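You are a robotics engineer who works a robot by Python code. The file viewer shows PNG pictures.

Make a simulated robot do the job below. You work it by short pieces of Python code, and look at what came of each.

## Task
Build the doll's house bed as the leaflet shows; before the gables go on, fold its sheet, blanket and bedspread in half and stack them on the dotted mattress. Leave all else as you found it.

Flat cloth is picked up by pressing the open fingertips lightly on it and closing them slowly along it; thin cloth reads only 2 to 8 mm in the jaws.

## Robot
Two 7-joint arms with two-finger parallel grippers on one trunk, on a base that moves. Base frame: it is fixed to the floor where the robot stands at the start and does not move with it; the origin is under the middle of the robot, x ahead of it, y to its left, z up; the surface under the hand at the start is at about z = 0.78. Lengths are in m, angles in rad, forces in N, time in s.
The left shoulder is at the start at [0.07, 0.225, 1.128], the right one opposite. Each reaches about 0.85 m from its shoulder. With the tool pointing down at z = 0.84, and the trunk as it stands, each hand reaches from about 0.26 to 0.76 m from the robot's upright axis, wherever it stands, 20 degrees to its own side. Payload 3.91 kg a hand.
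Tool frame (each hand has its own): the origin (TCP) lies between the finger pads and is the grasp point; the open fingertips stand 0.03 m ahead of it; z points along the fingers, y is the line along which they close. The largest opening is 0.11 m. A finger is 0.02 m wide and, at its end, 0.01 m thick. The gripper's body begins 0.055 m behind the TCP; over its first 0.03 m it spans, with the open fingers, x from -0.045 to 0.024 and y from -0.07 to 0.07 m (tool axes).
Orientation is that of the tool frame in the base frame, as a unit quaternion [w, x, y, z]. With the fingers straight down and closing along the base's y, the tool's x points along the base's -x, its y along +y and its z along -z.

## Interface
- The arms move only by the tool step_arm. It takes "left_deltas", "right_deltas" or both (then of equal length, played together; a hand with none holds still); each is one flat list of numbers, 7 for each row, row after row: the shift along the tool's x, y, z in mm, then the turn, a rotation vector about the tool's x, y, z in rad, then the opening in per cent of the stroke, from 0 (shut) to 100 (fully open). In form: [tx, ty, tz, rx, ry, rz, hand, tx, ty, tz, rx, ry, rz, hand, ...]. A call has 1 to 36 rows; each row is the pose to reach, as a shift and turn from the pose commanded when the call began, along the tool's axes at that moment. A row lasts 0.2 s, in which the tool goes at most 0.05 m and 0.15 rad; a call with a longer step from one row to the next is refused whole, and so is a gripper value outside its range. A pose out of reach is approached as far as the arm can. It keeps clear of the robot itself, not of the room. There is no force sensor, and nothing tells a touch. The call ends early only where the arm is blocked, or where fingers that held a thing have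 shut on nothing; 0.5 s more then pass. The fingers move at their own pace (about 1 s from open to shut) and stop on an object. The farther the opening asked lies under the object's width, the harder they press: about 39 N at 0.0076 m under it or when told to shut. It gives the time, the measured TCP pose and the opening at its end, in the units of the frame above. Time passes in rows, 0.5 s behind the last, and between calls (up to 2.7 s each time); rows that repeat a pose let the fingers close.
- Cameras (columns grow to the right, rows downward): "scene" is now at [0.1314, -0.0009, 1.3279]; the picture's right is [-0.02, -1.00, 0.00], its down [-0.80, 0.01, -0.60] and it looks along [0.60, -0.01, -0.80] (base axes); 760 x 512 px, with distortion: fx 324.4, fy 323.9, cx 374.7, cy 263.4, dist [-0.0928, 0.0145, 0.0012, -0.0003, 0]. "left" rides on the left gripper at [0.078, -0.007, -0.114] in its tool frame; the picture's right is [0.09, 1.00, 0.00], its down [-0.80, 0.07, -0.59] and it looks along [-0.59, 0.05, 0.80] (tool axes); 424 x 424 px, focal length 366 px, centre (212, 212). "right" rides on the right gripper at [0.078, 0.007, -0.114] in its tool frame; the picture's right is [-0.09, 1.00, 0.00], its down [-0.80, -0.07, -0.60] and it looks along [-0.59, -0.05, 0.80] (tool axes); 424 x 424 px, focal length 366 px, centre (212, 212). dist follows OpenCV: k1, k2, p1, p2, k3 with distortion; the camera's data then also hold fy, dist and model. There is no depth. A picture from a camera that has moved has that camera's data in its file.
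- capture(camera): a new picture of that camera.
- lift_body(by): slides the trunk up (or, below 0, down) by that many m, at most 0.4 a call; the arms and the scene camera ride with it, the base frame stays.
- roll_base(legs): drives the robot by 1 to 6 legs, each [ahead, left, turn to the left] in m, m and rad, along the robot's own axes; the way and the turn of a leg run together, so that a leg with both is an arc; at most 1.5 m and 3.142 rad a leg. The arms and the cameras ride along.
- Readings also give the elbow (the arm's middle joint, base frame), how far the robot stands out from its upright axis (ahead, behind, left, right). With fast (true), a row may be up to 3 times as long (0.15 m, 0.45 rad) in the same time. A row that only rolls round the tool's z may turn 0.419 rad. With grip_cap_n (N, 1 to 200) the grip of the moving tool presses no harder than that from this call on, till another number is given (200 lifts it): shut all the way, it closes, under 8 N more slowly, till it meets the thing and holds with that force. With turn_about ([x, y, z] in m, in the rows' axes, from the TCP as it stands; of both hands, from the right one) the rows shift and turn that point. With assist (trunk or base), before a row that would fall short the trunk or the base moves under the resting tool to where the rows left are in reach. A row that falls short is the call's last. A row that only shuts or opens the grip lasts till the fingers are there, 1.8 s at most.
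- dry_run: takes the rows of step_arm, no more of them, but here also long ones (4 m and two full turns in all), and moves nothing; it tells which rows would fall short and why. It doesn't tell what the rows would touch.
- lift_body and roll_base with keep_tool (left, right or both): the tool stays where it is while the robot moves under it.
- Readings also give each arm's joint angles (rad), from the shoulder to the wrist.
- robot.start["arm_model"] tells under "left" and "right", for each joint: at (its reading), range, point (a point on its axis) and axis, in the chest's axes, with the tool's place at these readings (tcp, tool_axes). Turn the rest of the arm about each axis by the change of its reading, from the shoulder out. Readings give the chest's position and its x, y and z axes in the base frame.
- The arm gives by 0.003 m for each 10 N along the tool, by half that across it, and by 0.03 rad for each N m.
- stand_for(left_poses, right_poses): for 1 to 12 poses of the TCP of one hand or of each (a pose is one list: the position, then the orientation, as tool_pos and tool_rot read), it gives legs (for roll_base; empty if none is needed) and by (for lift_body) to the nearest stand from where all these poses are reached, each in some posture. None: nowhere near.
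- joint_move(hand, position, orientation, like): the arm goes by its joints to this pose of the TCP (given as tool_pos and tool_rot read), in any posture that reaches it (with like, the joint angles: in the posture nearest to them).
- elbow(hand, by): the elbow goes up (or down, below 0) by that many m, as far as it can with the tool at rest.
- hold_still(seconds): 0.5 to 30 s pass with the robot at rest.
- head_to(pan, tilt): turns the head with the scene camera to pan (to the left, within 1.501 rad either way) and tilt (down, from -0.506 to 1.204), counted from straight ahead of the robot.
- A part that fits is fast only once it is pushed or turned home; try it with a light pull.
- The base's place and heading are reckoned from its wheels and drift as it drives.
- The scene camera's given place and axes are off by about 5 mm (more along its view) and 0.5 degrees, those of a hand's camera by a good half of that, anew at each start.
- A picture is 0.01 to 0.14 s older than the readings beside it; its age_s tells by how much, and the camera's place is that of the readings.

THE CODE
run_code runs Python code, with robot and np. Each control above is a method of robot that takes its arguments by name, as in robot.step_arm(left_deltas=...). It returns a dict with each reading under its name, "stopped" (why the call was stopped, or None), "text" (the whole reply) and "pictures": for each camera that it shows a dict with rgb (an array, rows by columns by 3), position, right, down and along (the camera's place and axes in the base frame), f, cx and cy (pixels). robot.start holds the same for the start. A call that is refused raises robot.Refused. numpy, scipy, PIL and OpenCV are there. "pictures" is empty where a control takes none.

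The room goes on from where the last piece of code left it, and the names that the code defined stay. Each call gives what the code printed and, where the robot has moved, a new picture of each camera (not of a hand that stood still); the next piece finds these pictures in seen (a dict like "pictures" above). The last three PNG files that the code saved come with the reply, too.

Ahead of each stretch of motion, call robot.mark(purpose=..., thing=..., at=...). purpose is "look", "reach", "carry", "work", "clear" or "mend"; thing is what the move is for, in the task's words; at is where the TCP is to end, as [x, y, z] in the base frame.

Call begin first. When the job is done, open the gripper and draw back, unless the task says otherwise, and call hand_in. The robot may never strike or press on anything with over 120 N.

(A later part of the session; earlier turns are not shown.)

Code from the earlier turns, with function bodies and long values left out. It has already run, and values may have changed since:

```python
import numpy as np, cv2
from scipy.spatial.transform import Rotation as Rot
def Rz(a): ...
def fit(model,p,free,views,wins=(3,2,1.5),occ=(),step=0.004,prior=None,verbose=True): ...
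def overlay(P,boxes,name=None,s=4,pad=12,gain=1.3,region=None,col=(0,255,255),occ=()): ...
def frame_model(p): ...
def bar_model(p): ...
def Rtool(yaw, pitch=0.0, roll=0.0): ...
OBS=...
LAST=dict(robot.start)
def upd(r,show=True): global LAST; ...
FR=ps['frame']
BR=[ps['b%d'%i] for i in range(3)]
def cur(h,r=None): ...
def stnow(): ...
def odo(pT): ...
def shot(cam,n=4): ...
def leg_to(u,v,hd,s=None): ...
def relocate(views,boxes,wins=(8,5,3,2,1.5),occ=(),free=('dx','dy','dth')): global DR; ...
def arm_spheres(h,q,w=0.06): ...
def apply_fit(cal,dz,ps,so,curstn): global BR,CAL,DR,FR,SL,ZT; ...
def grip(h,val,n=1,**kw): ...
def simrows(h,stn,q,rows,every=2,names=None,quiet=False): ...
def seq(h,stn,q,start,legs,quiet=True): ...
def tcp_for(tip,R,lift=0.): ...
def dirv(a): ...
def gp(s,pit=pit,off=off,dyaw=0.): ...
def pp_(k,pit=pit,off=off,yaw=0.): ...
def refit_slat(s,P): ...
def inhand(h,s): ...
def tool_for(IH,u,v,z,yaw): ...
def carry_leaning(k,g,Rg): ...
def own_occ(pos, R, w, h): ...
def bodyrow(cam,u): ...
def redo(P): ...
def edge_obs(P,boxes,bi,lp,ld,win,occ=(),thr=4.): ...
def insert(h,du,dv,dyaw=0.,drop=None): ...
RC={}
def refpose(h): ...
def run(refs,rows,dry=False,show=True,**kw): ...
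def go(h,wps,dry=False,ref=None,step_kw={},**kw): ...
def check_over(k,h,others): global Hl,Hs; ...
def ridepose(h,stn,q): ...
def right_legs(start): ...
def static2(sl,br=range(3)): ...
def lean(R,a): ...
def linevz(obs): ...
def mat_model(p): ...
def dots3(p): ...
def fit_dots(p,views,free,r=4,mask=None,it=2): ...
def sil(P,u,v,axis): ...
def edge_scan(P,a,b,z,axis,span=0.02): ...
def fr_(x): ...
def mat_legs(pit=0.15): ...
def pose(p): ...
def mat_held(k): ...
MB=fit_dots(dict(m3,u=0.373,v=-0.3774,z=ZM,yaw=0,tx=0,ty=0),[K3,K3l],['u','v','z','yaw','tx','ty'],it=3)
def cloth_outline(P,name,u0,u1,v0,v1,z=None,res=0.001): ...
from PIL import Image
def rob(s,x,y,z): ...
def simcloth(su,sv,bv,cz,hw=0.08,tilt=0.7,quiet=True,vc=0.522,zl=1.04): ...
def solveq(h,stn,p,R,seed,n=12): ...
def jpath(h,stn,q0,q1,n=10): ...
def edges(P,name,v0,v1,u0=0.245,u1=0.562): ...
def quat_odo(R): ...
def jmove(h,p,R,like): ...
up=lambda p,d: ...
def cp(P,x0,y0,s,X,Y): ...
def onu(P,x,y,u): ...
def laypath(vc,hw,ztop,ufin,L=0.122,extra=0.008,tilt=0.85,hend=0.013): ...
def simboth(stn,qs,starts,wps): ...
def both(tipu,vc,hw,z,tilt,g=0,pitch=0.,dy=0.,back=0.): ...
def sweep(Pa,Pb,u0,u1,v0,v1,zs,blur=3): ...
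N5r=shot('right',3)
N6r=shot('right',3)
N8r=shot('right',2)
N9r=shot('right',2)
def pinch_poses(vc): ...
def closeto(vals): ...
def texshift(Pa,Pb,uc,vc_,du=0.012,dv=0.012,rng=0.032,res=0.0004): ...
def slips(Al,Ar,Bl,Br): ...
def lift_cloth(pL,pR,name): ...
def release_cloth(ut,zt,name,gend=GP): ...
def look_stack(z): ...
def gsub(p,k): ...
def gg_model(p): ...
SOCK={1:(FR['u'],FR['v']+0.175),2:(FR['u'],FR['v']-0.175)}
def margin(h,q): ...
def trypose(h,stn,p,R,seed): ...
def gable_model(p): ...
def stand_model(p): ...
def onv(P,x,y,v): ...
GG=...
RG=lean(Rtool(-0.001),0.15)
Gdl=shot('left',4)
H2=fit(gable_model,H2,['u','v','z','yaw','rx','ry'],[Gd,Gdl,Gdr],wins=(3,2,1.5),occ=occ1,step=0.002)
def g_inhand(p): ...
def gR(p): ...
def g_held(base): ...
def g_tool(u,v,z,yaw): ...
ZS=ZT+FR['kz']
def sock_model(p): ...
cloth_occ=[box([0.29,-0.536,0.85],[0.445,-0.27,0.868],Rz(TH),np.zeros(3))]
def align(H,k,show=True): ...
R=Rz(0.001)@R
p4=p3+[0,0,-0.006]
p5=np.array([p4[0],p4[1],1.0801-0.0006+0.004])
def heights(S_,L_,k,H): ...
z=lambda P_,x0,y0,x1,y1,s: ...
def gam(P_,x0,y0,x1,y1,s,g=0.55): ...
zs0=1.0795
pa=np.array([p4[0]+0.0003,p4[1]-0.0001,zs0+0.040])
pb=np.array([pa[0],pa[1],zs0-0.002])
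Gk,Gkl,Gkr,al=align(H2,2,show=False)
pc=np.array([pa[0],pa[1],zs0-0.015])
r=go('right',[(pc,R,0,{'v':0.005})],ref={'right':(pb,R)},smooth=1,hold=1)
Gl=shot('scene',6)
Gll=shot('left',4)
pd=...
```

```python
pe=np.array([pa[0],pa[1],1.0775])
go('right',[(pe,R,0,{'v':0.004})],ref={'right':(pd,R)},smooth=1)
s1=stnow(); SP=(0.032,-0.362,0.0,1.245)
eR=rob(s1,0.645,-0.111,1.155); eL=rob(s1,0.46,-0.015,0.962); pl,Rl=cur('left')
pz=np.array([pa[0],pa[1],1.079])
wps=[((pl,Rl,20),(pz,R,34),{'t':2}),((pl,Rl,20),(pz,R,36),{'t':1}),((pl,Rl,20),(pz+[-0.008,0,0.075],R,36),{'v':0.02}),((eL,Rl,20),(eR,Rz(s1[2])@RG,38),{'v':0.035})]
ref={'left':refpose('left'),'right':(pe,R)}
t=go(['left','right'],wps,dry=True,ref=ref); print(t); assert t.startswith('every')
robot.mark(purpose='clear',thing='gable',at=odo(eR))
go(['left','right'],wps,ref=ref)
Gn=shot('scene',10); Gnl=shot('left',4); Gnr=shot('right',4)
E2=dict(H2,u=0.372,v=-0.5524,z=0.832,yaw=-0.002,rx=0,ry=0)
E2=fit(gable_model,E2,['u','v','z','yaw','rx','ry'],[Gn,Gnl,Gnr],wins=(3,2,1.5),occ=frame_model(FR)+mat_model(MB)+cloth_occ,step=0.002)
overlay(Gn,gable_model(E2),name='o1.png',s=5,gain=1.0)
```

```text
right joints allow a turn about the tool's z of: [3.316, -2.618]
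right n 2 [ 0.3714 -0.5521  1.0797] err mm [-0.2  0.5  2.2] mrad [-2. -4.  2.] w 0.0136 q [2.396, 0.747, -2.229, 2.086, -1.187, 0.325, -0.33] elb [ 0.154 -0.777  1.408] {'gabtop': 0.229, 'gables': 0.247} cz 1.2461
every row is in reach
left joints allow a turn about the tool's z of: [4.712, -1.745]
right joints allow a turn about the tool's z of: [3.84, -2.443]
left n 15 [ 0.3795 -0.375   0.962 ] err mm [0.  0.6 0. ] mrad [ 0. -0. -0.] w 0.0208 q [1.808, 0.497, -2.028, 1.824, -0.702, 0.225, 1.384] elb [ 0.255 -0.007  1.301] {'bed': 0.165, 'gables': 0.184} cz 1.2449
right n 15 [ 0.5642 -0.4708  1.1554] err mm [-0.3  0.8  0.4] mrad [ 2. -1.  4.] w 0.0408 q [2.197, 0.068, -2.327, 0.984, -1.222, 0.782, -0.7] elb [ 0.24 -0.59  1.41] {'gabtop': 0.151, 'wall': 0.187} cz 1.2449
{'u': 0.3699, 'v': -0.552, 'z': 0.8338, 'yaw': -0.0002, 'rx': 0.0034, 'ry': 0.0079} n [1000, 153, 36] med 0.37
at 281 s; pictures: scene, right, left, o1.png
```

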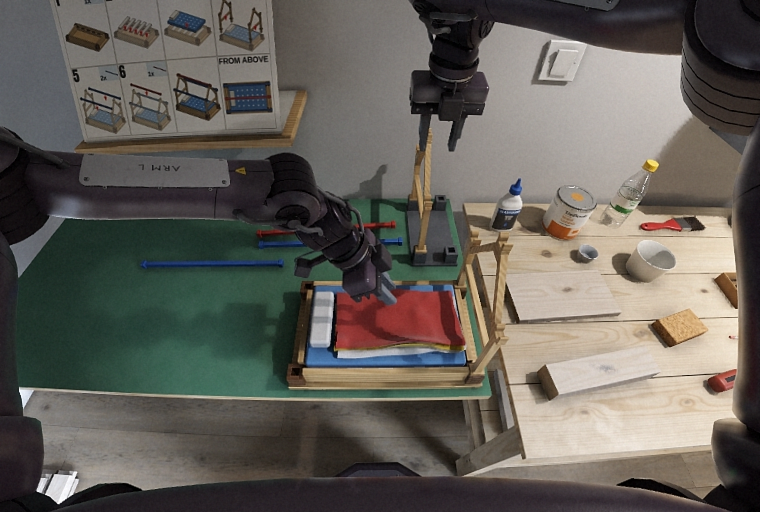

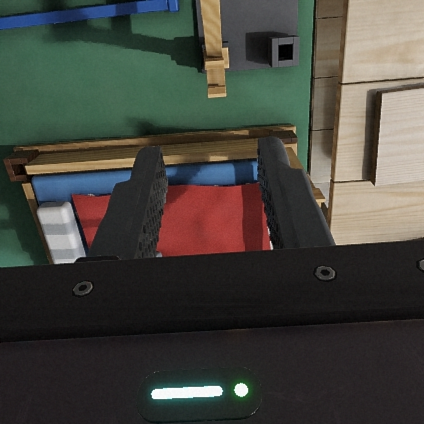

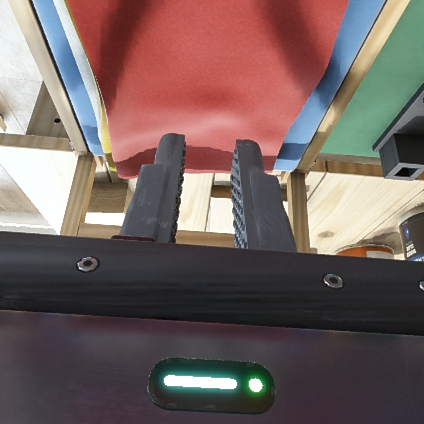

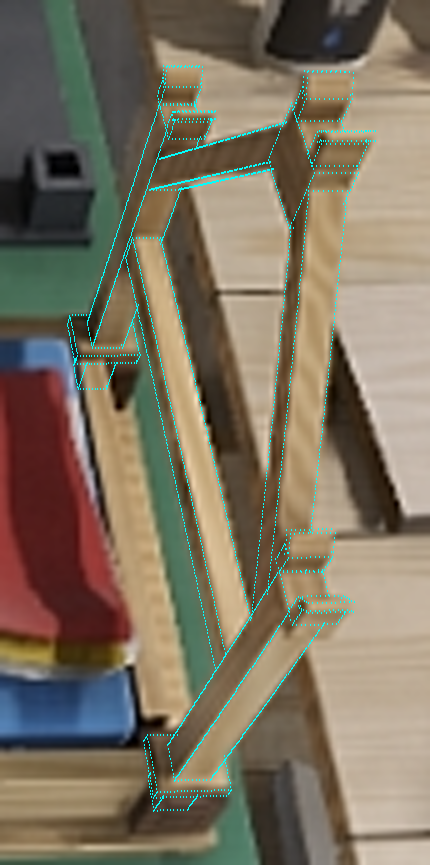

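```python
E2.update(u=0.3715,z=0.8325,ry=0.002,peg=0)
lg=leg_to(0.031,-0.362,0.0); print(lg)
g1=np.array([0.6865,-0.4732,1.072])
robot.mark(purpose='reach',thing='gable',at=odo(g1))
upd(robot.roll_base(legs=[lg])); RC.clear()
Ha=shot('scene',8); Har=shot('right',4); Hal=shot('left',3)
bx=frame_model(FR)+sum([bar_model(BR[i]) for i in range(3)],[])
Ha,=relocate([Ha],bx,wins=(8,5,3,2,1.5),occ=mat_model(MB)+cloth_occ+gable_model(E2))
Har=redo(Har); Hal=redo(Hal)
H1_=dict(gsub(GG,1),ry=0.)
for vs in ([Ha],[Har],[Hal],[Ha,Har,Hal]): g=fit(gable_model,H1_,['u','v'],vs,wins=(3,2,1.5),step=0.002,occ=stand_model(GG))
g=fit(gable_model,g,['u','v','yaw','rx'],[Ha,Har,Hal],wins=(2,1.5),step=0.002,occ=stand_model(GG))
overlay(Har,gable_model(g),name='o1.png',s=3,gain=1.0,region=(0,0,424,280))
print(cur('right')[0],stnow())
```

```text
[0.11037981448287922, -0.002864444541735709, 0.0005131420500873729]
left [ 0.4901 -0.377   0.9616] z [ 0.002 -0.473 -0.881] x [ 0.001  0.881 -0.473] w 0.0208 q [1.808, 0.496, -2.026, 1.822, -0.702, 0.227, 1.382]
right [ 0.6744 -0.4718  1.155 ] z [ 0.149  0.003 -0.989] x [0.989 0.006 0.149] w 0.0408 q [2.197, 0.068, -2.327, 0.986, -1.223, 0.78, -0.698]
stn [ 0.031  -0.3621  0.0023  1.2448] t 282.9
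{'dx': -0.002, 'dy': -0.0001, 'dth': -0.0014} n [582] med 0.21
DR [ 0.0042  0.0011 -0.0028]
{'u': 0.6877, 'v': -0.4734} n [970] med 0.42
{'u': 0.6856, 'v': -0.4736} n [619] med 0.39
{'u': 0.6863, 'v': -0.4736} n [172] med 0.23
{'u': 0.6864, 'v': -0.4736} n [963, 617, 171] med 0.4
{'u': 0.6865, 'v': -0.4735, 'yaw': -0.0009, 'rx': 0.0005} n [962, 633, 172] med 0.38
[ 0.6766 -0.4718  1.155 ] (np.float64(0.03301233628564724), np.float64(-0.36305201951607297), np.float64(0.003713317180090862), np.float64(1.2448))
at 283 s; pictures: scene, right, left, o1.png
```

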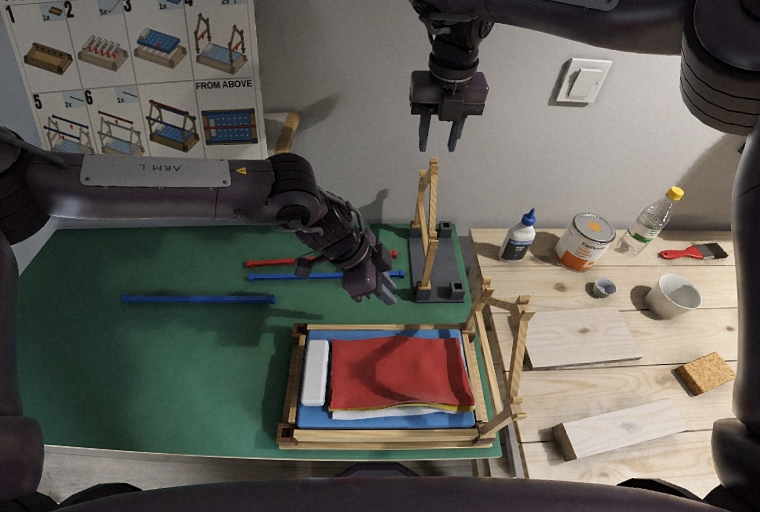

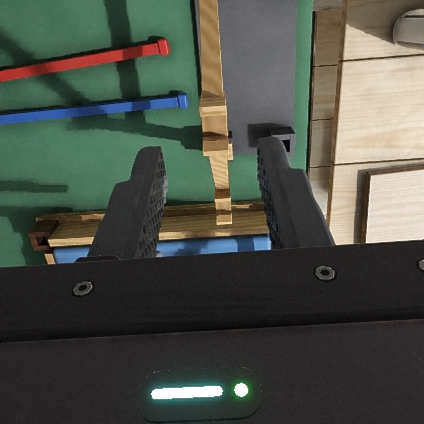

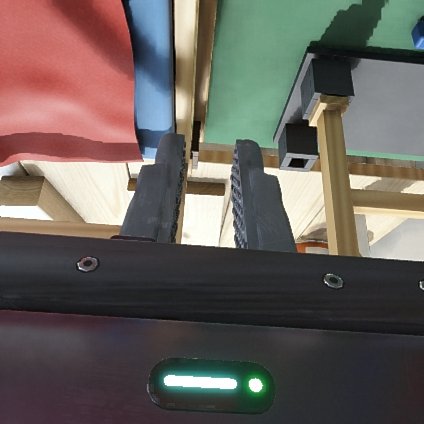

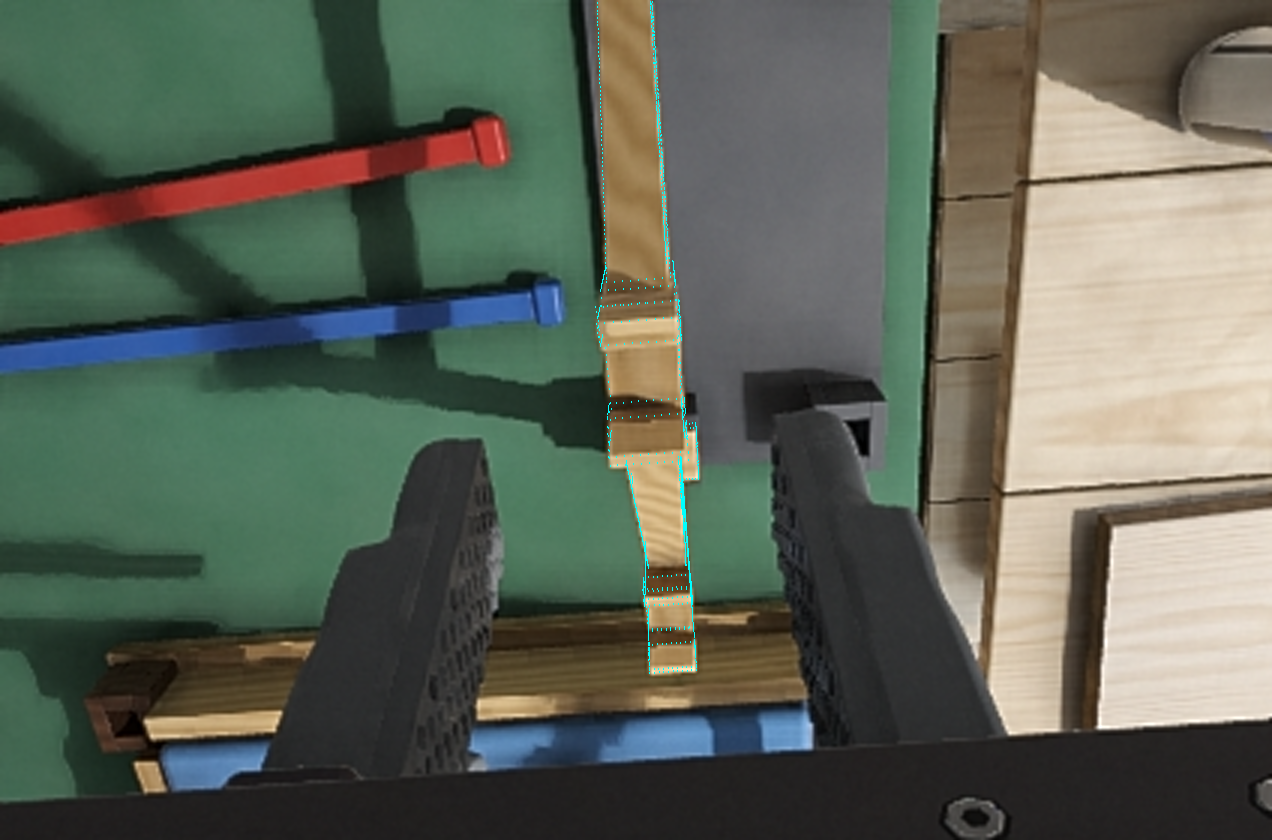

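```python
g1=np.array([0.6865,-0.4730,1.072])
wps=[(g1+[-0.004,0,0.03],RG,36,{'v':0.025}),(g1,RG,33,{'v':0.015})]
t=go('right',wps,dry=True); print(t); assert t.startswith('every')
go('right',wps)
e=cur('right')[0]-g1; assert np.abs(e).max()<0.002
grip('right',0,1); Tg=cur('right')
assert 0.011<LAST['right_grip_width']<0.016
robot.mark(purpose='carry',thing='gable',at=odo([*SOCK[1],1.08]))
p=cur('right')[0]
go('right',[(up(p,0.012),RG,0,{'v':0.006}),(up(p,0.055),RG,0,{'v':0.014})],smooth=1)
Hd=shot('scene',8); Hdl=shot('left',4); Hdr=shot('right',3)
H1_=dict(g,peg=0.028,pw=0.0068); H1_['z']+=cur('right')[0][2]-Tg[0][2]
H1_=fit(gable_model,H1_,['u','v','z','yaw','rx','ry'],[Hd,Hdl,Hdr],wins=(3,2,1.5),step=0.002)
IG=g_inhand(H1_); print(IG[1],Rot.from_matrix(RG@IG[0]).as_rotvec())
overlay(Hdl,gable_model(H1_),name='o1.png',s=4,gain=1.0,region=(270,0,424,240))
```

```text
every row is in reach
right joints allow a turn about the tool's z of: [3.84, -2.618]
right n 7 [ 0.6864 -0.4734  1.072 ] err mm [-0.1 -0.4  0. ] mrad [ 1.  1. -1.] w 0.0376 q [2.023, 0.115, -2.25, 0.997, -1.171, 0.59, -0.665] elb [ 0.376 -0.605  1.365] {'gabtop': 0.037, 'wall': 0.064} cz 1.2452
right w 0.0136 [ 0.6863 -0.473   1.0724]
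right joints allow a turn about the tool's z of: [3.84, -2.443]
right n 7 [ 0.687  -0.4732  1.1274] err mm [ 0.7 -0.3  0. ] mrad [ 1.  1. -1.] w 0.0136 q [2.107, 0.066, -2.276, 0.918, -1.255, 0.707, -0.737] elb [ 0.366 -0.592  1.387] {'wall': 0.064, 'gabtop': 0.093} cz 1.2452
{'u': 0.6875, 'v': -0.4734, 'z': 0.8811, 'yaw': -0.0037, 'rx': 0.0006, 'ry': -0.0041} n [824, 141, 257] med 0.39
[-0.0361  0.0004  0.2436] [ 0.0001 -0.0048 -0.0022]
at 287 s; pictures: scene, right, o1.png
```

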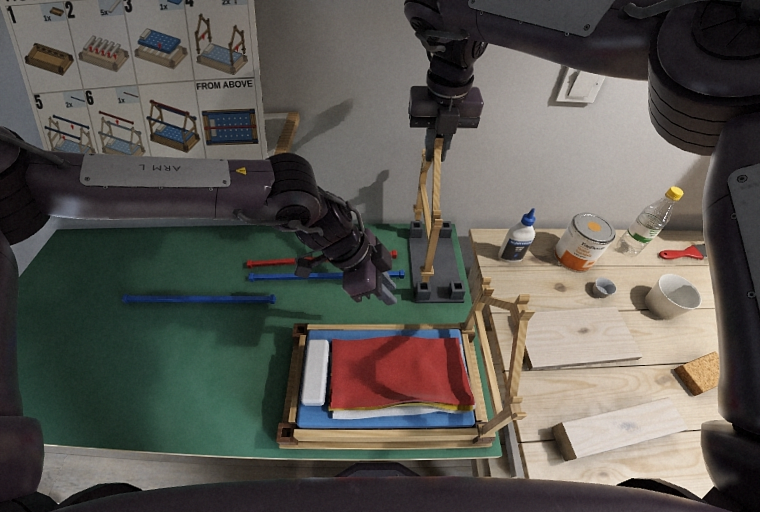

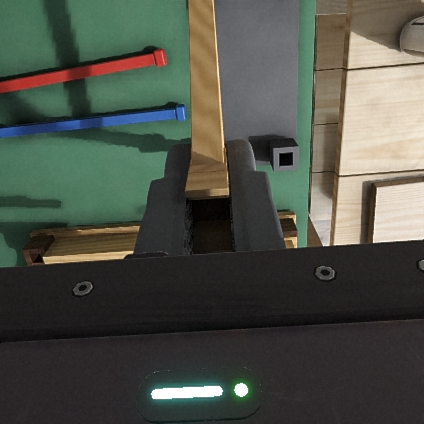

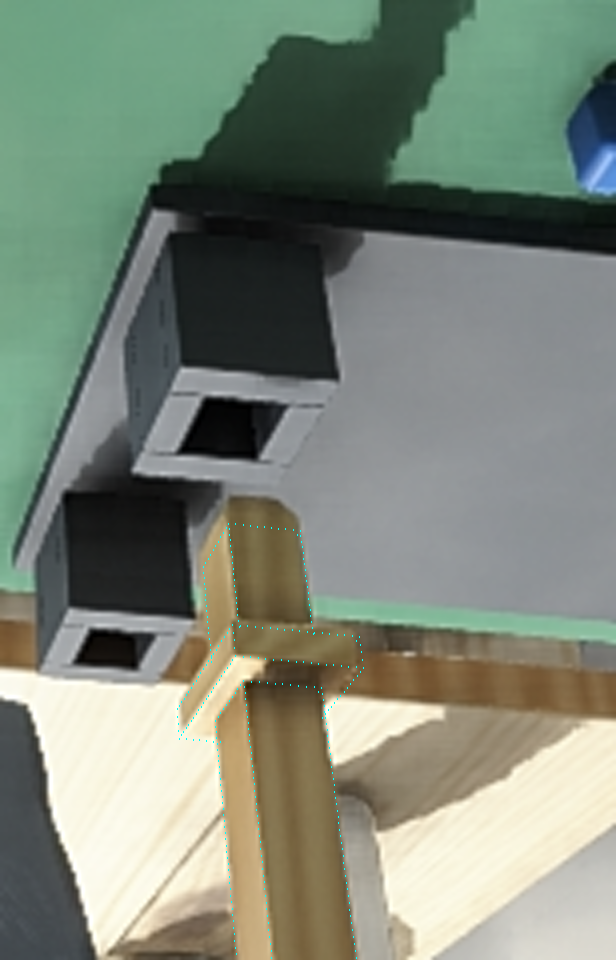

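```python
H1_['ry']=-0.001; H1_['u']=0.6870; IG=g_inhand(H1_)
s1=stnow()
pt,Rt=g_tool(s1[0]+0.453,-0.484,0.945,FR['yaw']+s1[2])
wps=[(np.array([0.655,-0.474,1.178]),RG,0,{'v':0.025}),(np.array([0.60,-0.478,pt[2]]),Rt,0,{'v':0.035}),(pt,Rt,0,{'v':0.035})]
seq('right',s1,np.array(LAST['right_joint angles']),cur('right'),[wps],True)
t=go('right',wps,dry=True); print(t); assert t.startswith('every')
go('right',wps)
Hh=g_held(H1_); s1=stnow(); off=Rz(-s1[2])@(np.array([Hh['u'],Hh['v'],0])-[s1[0],s1[1],0]); print(off,Hh['z'])
lg=leg_to(SOCK[1][0]-off[0],SOCK[1][1]-off[1],0.0); print(lg)
assert Hh['z']>0.94
upd(robot.roll_base(legs=[lg])); RC.clear()
He=shot('scene',8); Hel=shot('left',4); Her=shot('right',3)
bx=frame_model(FR)+sum([bar_model(BR[i]) for i in range(3)],[])
He,=relocate([He],bx,wins=(8,5,3,2,1.5),occ=mat_model(MB)+cloth_occ+gable_model(g_held(H1_))+gable_model(E2))
Hel=redo(Hel); Her=redo(Her)
Hh=g_held(H1_); print({k:round(float(Hh[k]),4) for k in('u','v','z','yaw','rx','ry')},SOCK[1])
overlay(He,gable_model(Hh)+frame_model(FR),name='o1.png',s=4,gain=1.0,region=(380,120,660,400))
overlay(Hel,gable_model(Hh)+frame_model(FR),name='o2.png',s=3,gain=1.0,region=(0,40,424,260))
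```

```text
n 10 end [ 2.64  0.46 -2.21  1.92 -1.15  0.7  -0.23] maxe 0.000 elb [ 0.21 -0.34  0.24] {'wall': 0.063, 'gabtop': 0.092, 'gables': 0.192}
every row is in reach
right joints allow a turn about the tool's z of: [3.316, -2.967]
right n 10 [ 0.485  -0.4835  1.1906] err mm [-0.8  0.1 -0.7] mrad [-0. -1.  4.] w 0.0136 q [2.536, 0.52, -2.056, 1.908, -1.306, 0.634, -0.272] elb [ 0.263 -0.721  1.461] {'gabtop': 0.227, 'wall': 0.267} cz 1.245
[ 0.453  -0.1221  0.    ] 0.9443018296462075
[-0.11107954447855206, 0.2834041211871017, -0.003713317180090862]
left [ 0.3815 -0.0965  0.9619] z [ 0.002 -0.473 -0.881] x [-0.     0.881 -0.473] w 0.0208 q [1.806, 0.496, -2.028, 1.817, -0.702, 0.229, 1.381]
right [ 0.3742 -0.2025  1.1908] z [ 0.151  0.    -0.989] x [0.989 0.003 0.151] w 0.0136 q [2.536, 0.52, -2.056, 1.908, -1.306, 0.632, -0.272]
stn [-0.0791 -0.0814  0.0012  1.245 ] t 293.0
{'dx': 0.0025, 'dy': 0.0003, 'dth': 0.0025} n [572] med 0.21
DR [ 0.0022  0.002  -0.0053]
{'u': 0.3724, 'v': -0.2024, 'z': 0.9445, 'yaw': -0.0002, 'rx': -0.0001, 'ry': -0.0029} (np.float64(0.3729318916648883), np.float64(-0.20240478893126118))
at 293 s; pictures: scene, right, left, o1.png, o2.png
```

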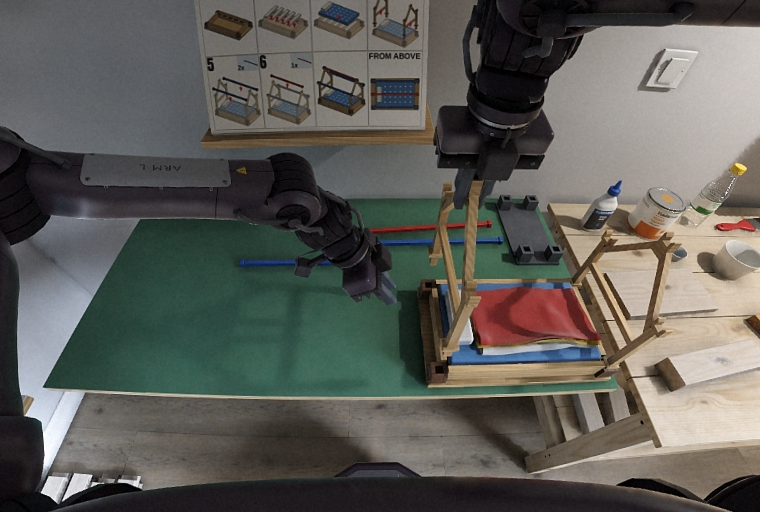

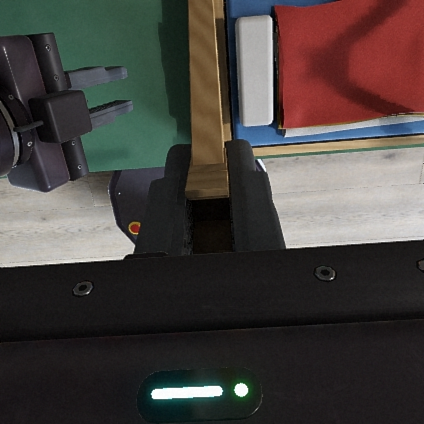

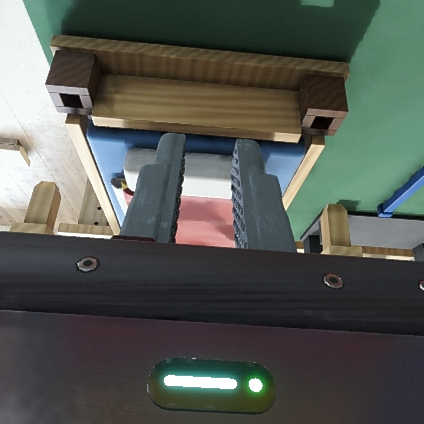

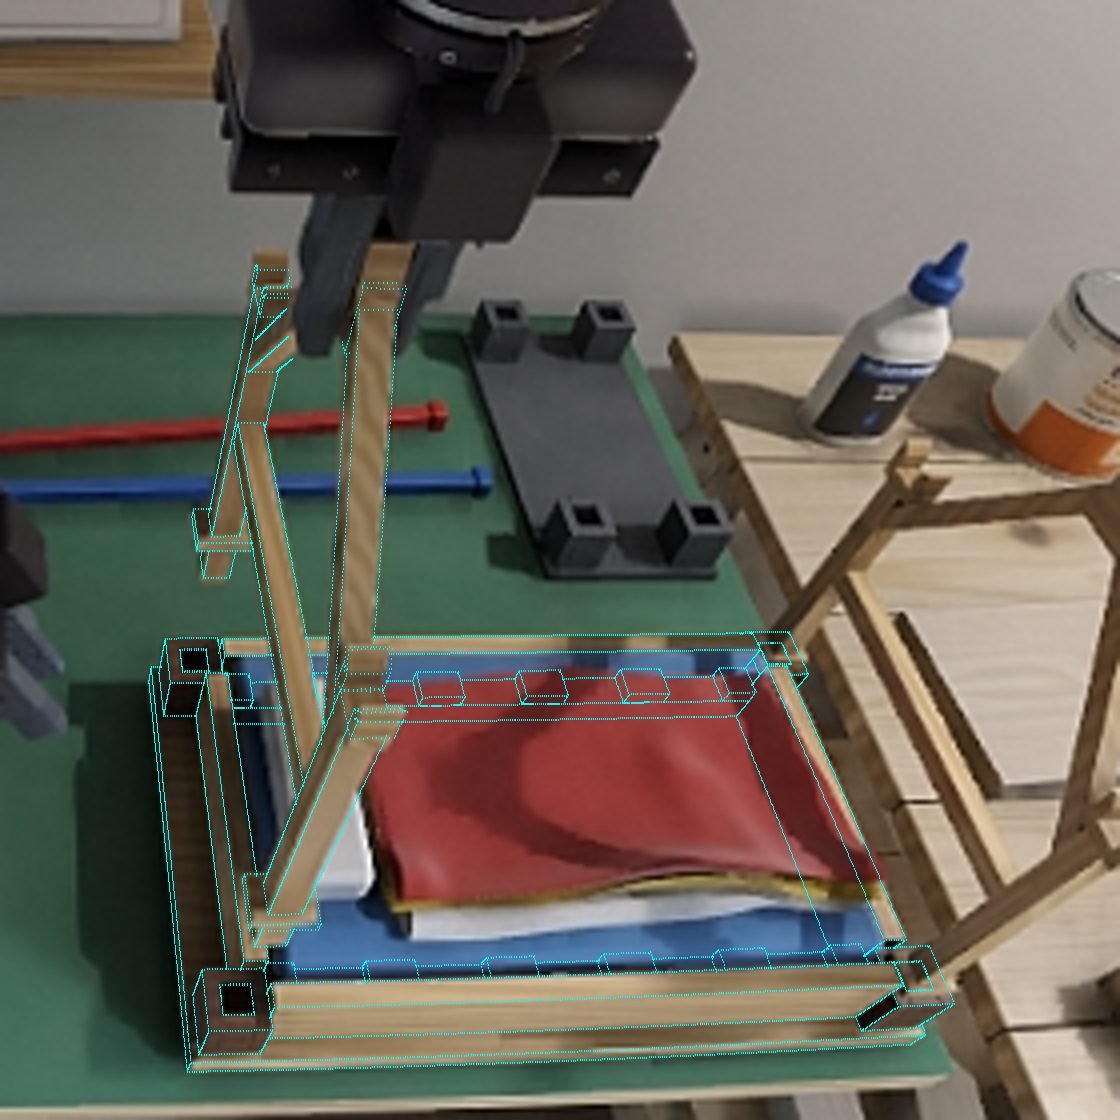

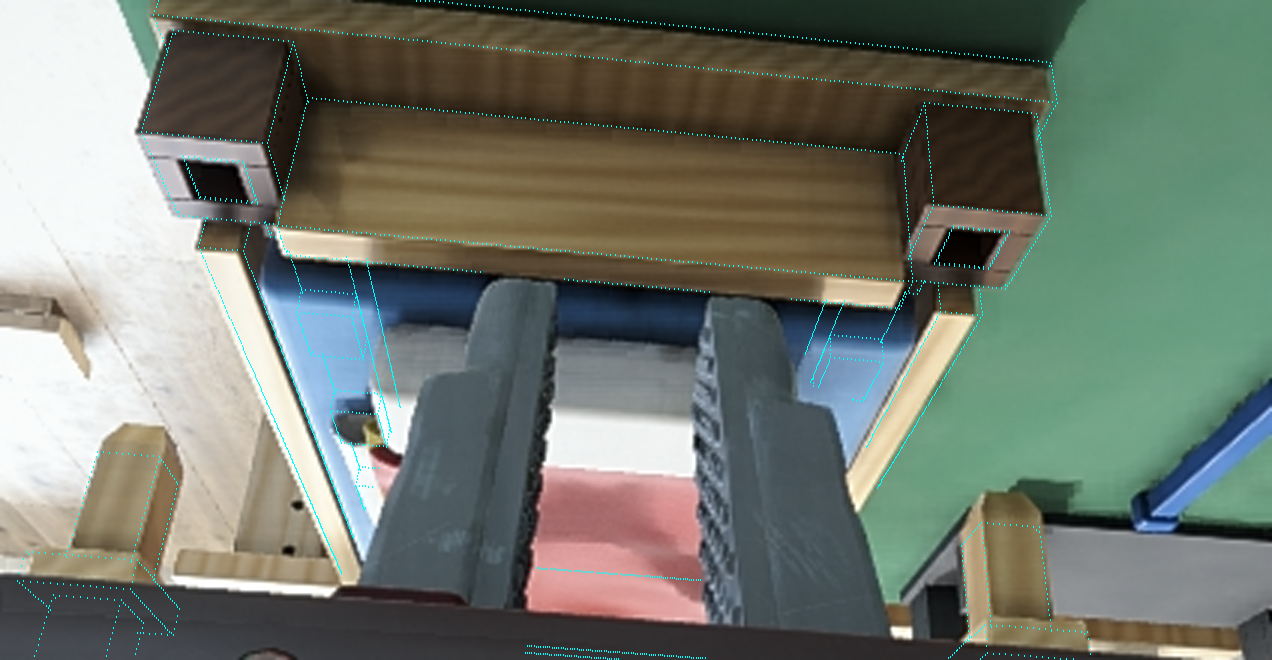

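```python
pt,Rt=g_tool(SOCK[1][0]-0.0015,SOCK[1][1],ZS+0.0395,FR['yaw'])
go('right',[(up(pt,0.015),Rt,0,{'v':0.025}),(pt,Rt,0,{'v':0.01})],smooth=1)
Hf,Hfl,Hfr,al=align(H1_,1)
Image.fromarray(np.hstack([z(Hfl,15,60,115,190,6),z(Hfl,280,80,380,210,6)])).save('o2.png')
```

```text
right joints allow a turn about the tool's z of: [3.142, -2.967]
right n 5 [ 0.372  -0.2027  1.1166] err mm [ 0.3 -0.6 -0.3] mrad [-0. -3.  1.] w 0.0136 q [2.421, 0.538, -2.122, 2.009, -1.175, 0.461, -0.175] elb [ 0.171 -0.444  1.439] {'shelf': 0.173, 'leaf': 0.193} cz 1.2456
held {'u': 0.3725, 'v': -0.2031, 'z': 0.8703, 'yaw': -0.0002, 'rx': -0.0001, 'ry': -0.0029}
scene gable [ 0.3737 -0.2025  0.0006] sock [ 0.3729 -0.2021] -0.0007 diff mm [ 0.8 -0.4  1.3]
left gable [ 0.3728 -0.2029 -0.0002] sock [ 0.3713 -0.2027] -0.0011 diff mm [ 1.5 -0.3  0.9]
at 294 s; pictures: scene, right, o1.png, o3.png, o2.png
```

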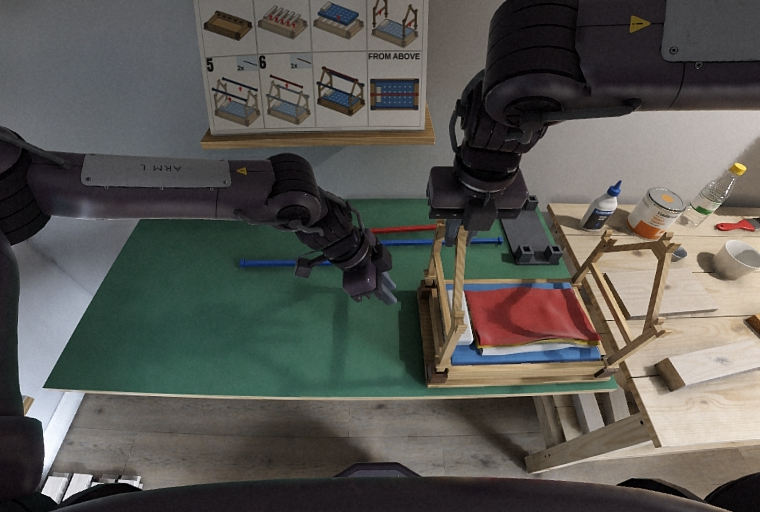

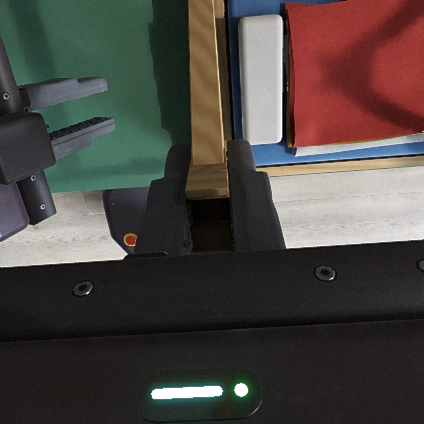

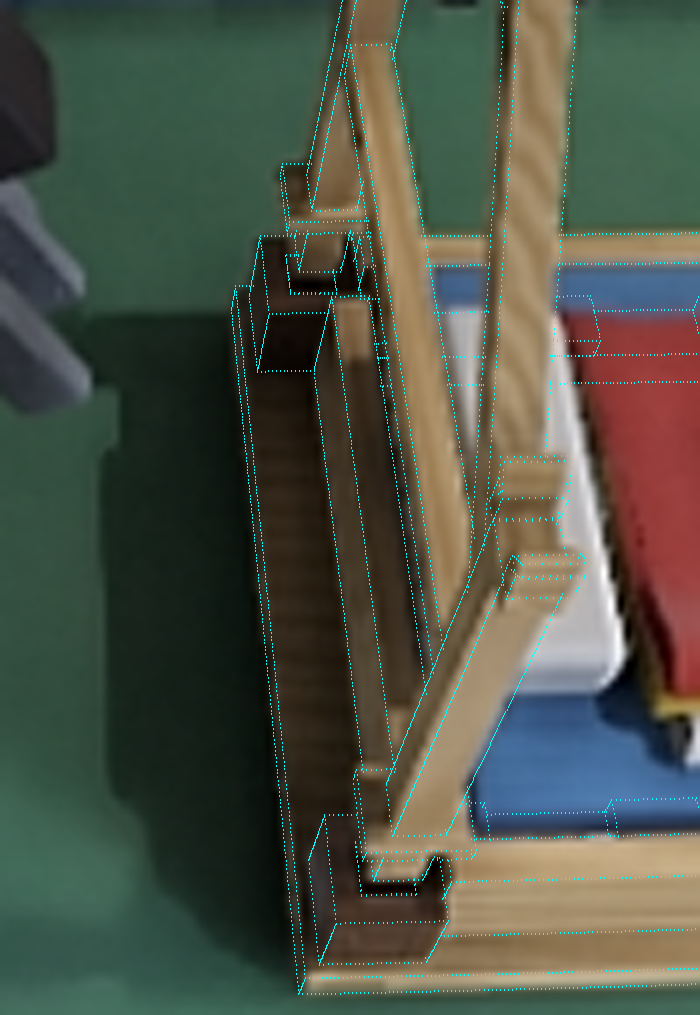

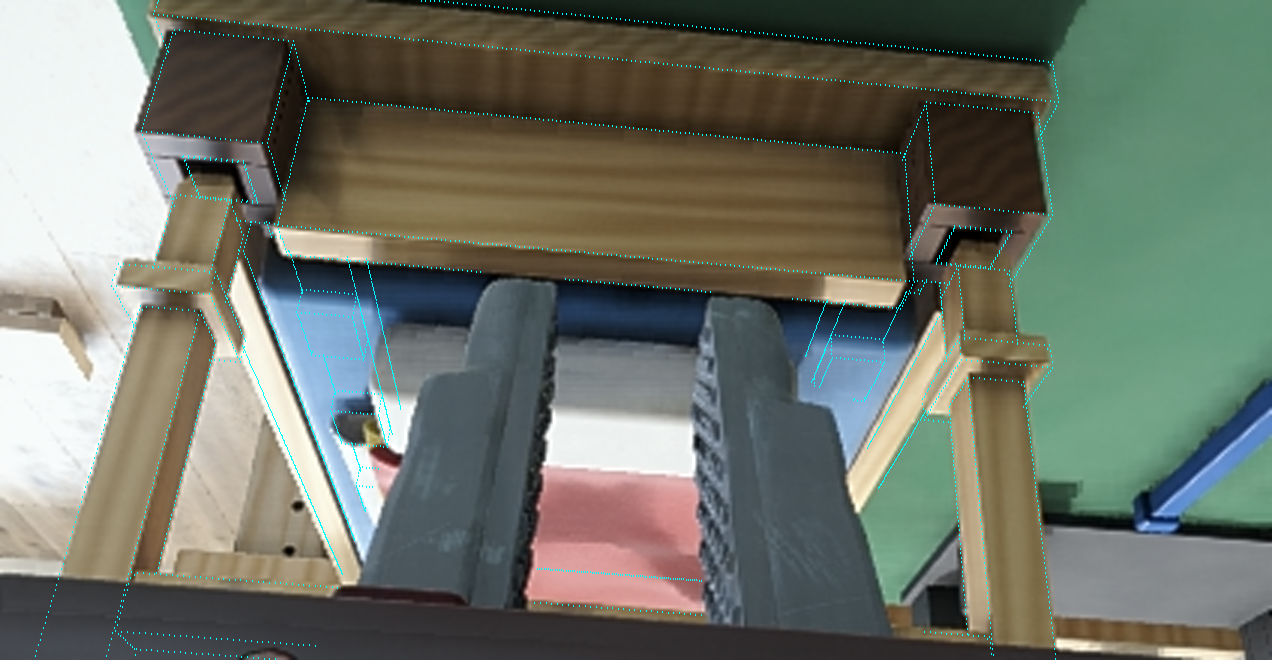

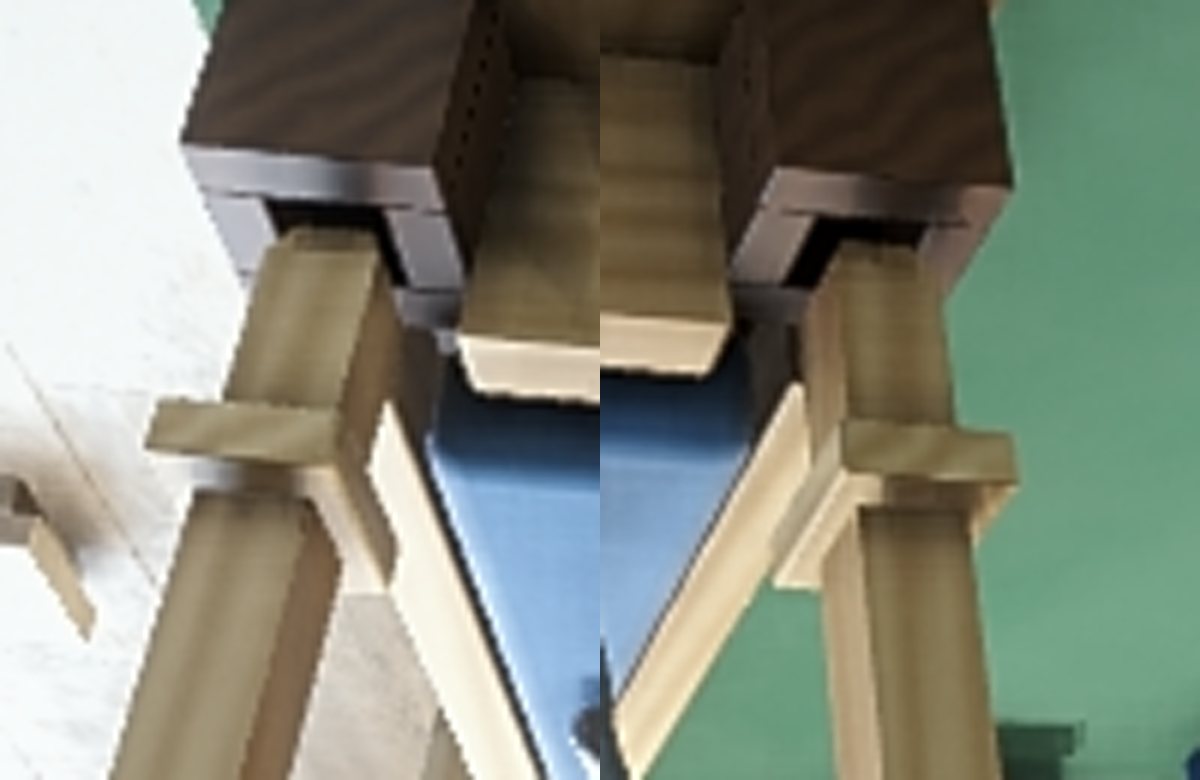

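```python
p,R=refpose('right')
p1=p+[-0.0010,0.0004,-0.001]; p2=p1+[0,0,-0.014]; p3=np.array([p1[0],p1[1],p[2]-(0.8703-0.8326)-0.002])
robot.mark(purpose='work',thing='gable',at=odo(up(p3,0.002)))
go('right',[(p1,R,0,{'t':1.5}),(p2,R,0,{'v':0.004})],smooth=1)
e=cur('right')[0]-p2; print(e); assert abs(e[2])<0.0015
go('right',[(p3,R,0,{'v':0.006})],ref={'right':(p2,R)},smooth=1)
Hh_,Hhl,Hhr,al=align(H1_,1,show=False)
Image.fromarray(np.hstack([z(Hhl,15,40,115,140,6),z(Hhl,280,60,380,160,6)])).save('o2.png')
```

```text
right joints allow a turn about the tool's z of: [3.142, -2.967]
right n 6 [ 0.3705 -0.2019  1.1019] err mm [-0.5  0.4  0.3] mrad [ 0. -0.  1.] w 0.0136 q [2.391, 0.538, -2.129, 2.025, -1.157, 0.424, -0.159] elb [ 0.176 -0.444  1.433] {'shelf': 0.168, 'leaf': 0.195} cz 1.2456
[-0.0005  0.0004  0.0003]
right joints allow a turn about the tool's z of: [3.142, -2.967]
right n 6 [ 0.3707 -0.2019  1.0804] err mm [-0.2  0.4  3.5] mrad [-2. -2.  1.] w 0.0136 q [2.342, 0.534, -2.145, 2.032, -1.134, 0.368, -0.148] elb [ 0.186 -0.443  1.424] {'shelf': 0.161, 'leaf': 0.194} cz 1.2458
held {'u': 0.3712, 'v': -0.2027, 'z': 0.8341, 'yaw': -0.0003, 'rx': -0.0021, 'ry': -0.0027}
scene gable [ 0.3719 -0.2022 -0.0015] sock [ 0.3727 -0.202 ] -0.0007 diff mm [-0.9 -0.2 -0.8]
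left gable [ 0.3707 -0.2024 -0.0003] sock [ 0.3708 -0.2027] -0.0011 diff mm [-0.1  0.3  0.8]
at 297 s; pictures: scene, right, o2.png
```

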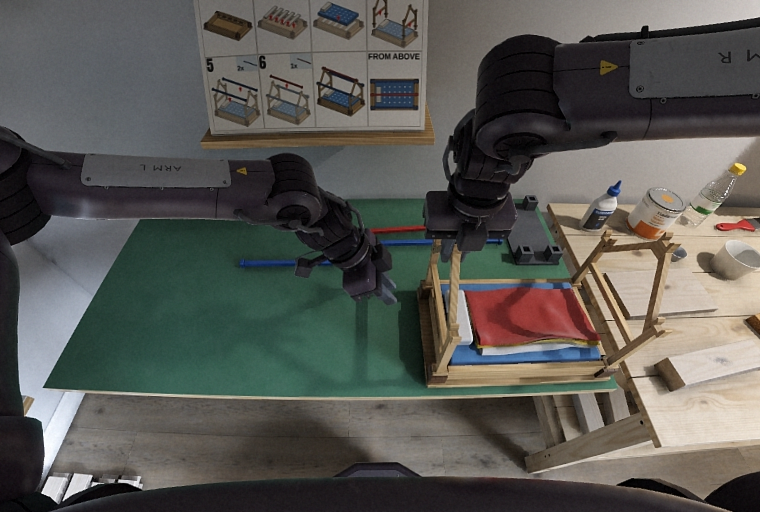

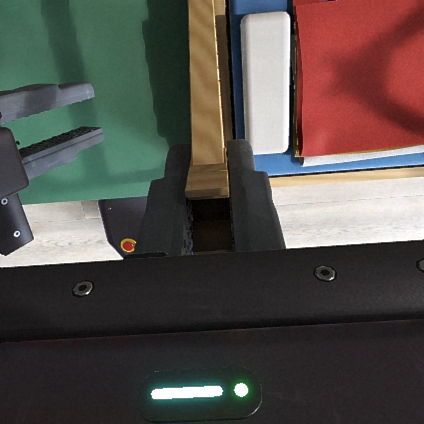

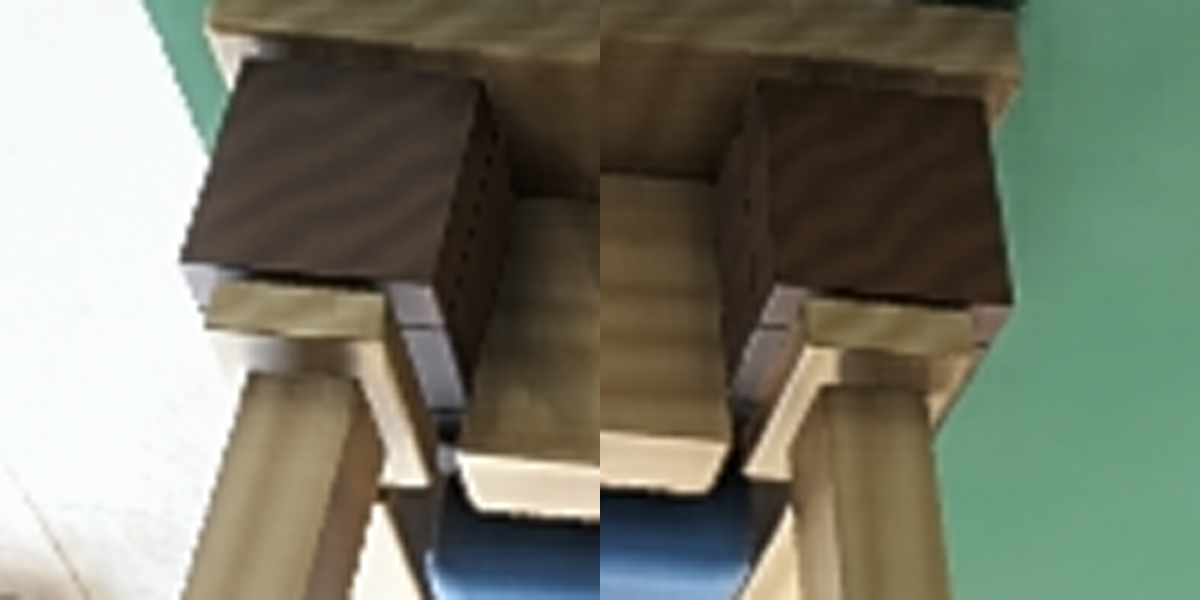

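```python
ZG=0.8325
def gab_caps(v):
    u=FR['u']; C=[]
    for s in (-1,1):
        C.append(([u+s*0.1,v,ZG],[u+s*0.1,v,ZG+0.158],0.016)); C.append(([u+s*0.1,v,ZG+0.118],[u,v,ZG+0.25],0.009))
    C.append(([u,v,ZG+0.23],[u,v,ZG+0.257],0.018)); C.append(([u-0.1,v,ZG+0.08],[u+0.1,v,ZG+0.08],0.009))
    return C
CAPS={'g1':gab_caps(SOCK[1][1]),'g2':gab_caps(SOCK[2][1])}
OBS.pop('gables',None); OBS.pop('gabtop',None); OBS['stand']=([0.565,-0.575,0.78],[0.81,-0.452,0.825]); OBS['bed']=([0.255,-0.573,0.78],[0.494,-0.183,0.885])
def segd(C,a,b):
    a=np.array(a); d=np.array(b)-a; t=np.clip((C-a)@d/(d@d),0,1); return np.linalg.norm(C-a-t[:,None]*d,axis=1)
def clear(h,q,stn,obs=None,names=None):
    S=arm_spheres(h,q); C=(S[:,:3]+[0.004,0,0])@Rz(stn[2]).T+[stn[0],stn[1],stn[3]]
    out={}
    for k,(lo,hi) in (obs or OBS).items():
        d=np.linalg.norm(np.maximum(np.maximum(np.array(lo)-C,C-np.array(hi)),0),axis=1)-S[:,3]; out[k]=d.min()
    for k,L in CAPS.items(): out[k]=min((segd(C,a,b)-S[:,3]-r).min() for a,b,r in L)
    return out
def barclear(rows,off,skip=()):
    """off: (R,t) of the bar (x along its length) in the tool"""
    mc={}
    for p,R,g in rows:
        C=(p+R@off[1])+np.linspace(-0.1955,0.1955,60)[:,None]*(R@off[0])[:,0]
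        for k,(lo,hi) in OBS.items():
            if k in skip: continue
            d=np.linalg.norm(np.maximum(np.maximum(np.array(lo)-C,C-np.array(hi)),0),axis=1).min()-0.009; mc[k]=min(mc.get(k,9),d)
        for k,L in CAPS.items(): mc[k]=min(mc.get(k,9),min((segd(C,a,b)-0.009-r).min() for a,b,r in L))
    return {a:round(float(mc[a]),3) for a in sorted(mc,key=mc.get)[:4]}
print(BR)
s1=stnow(); qL=np.array(LAST['left_joint angles']); qR_=np.array(LAST['right_joint angles'])
for a in (0.15,0.25,0.35):
    for vg in (0.077,0.11):
        R=lean(Rtool(np.pi/2),a); tip=np.array([0.5752,vg,ZT+0.002+0.016*np.sin(a)]); p=tip-0.03*R[:,2]
        print('lean',a,vg); q,st=seq('left',s1,qL,cur('left'),[[(p+[-0.02,0,0.06],R,25),(p,R,25)]],True)
```

```text
[{'u': np.float64(0.5752241064781317), 'v': np.float64(0.07717202954766655), 'yaw': np.float64(1.5697552981857164), 'z': np.float64(0.7808225069590854), 'l': 0.1955, 'w': 0.0055, 'c': 0.008, 't': 0.0098}, {'u': np.float64(0.6439167604926578), 'v': np.float64(-0.23755439824304486), 'yaw': np.float64(1.5913235391550258), 'z': np.float64(0.7808225069590854), 'l': 0.1955, 'w': 0.0055, 'c': 0.008, 't': 0.0098}, {'u': np.float64(0.6979261865007292), 'v': np.float64(-0.22212184312220756), 'yaw': np.float64(1.6509310522718341), 'z': np.float64(0.7808225069590854), 'l': 0.1955, 'w': 0.0055, 'c': 0.008, 't': 0.0098}]
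lean 0.15 0.077
  n 11 end [ 1.45  0.14 -2.19  0.71 -0.92  0.28  0.76] maxe 0.000 elb [ 0.36  0.25 -0.05] {'shelf': 0.052, 'table': 0.082, 'g1': 0.095}
lean 0.15 0.11
  n 11 end [ 1.46  0.21 -2.19  0.75 -0.9   0.28  0.72] maxe 0.000 elb [ 0.36  0.27 -0.04] {'shelf': 0.051, 'table': 0.082, 'g1': 0.096}
lean 0.25 0.077
  n 11 end [ 1.49  0.24 -2.18  0.92 -0.83  0.12  0.84] maxe 0.000 elb [ 0.36  0.28 -0.03] {'shelf': 0.072, 'table': 0.077, 'g1': 0.095}
lean 0.25 0.11
  n 11 end [ 1.49  0.31 -2.18  0.95 -0.81  0.12  0.79] maxe 0.000 elb [ 0.35  0.3  -0.03] {'shelf': 0.072, 'table': 0.077, 'g1': 0.096}
lean 0.35 0.077
  n 10 end [ 1.5   0.31 -2.18  1.07 -0.75 -0.04  0.88] maxe 0.000 elb [ 0.36  0.3  -0.03] {'table': 0.071, 'shelf': 0.093, 'g1': 0.096}
lean 0.35 0.11
  n 11 end [ 1.51  0.39 -2.18  1.1  -0.73 -0.03  0.82] maxe 0.000 elb [ 0.35  0.32 -0.03] {'table': 0.071, 'shelf': 0.093, 'g1': 0.097}
at 297 s; pictures: none, as the robot has not moved
```

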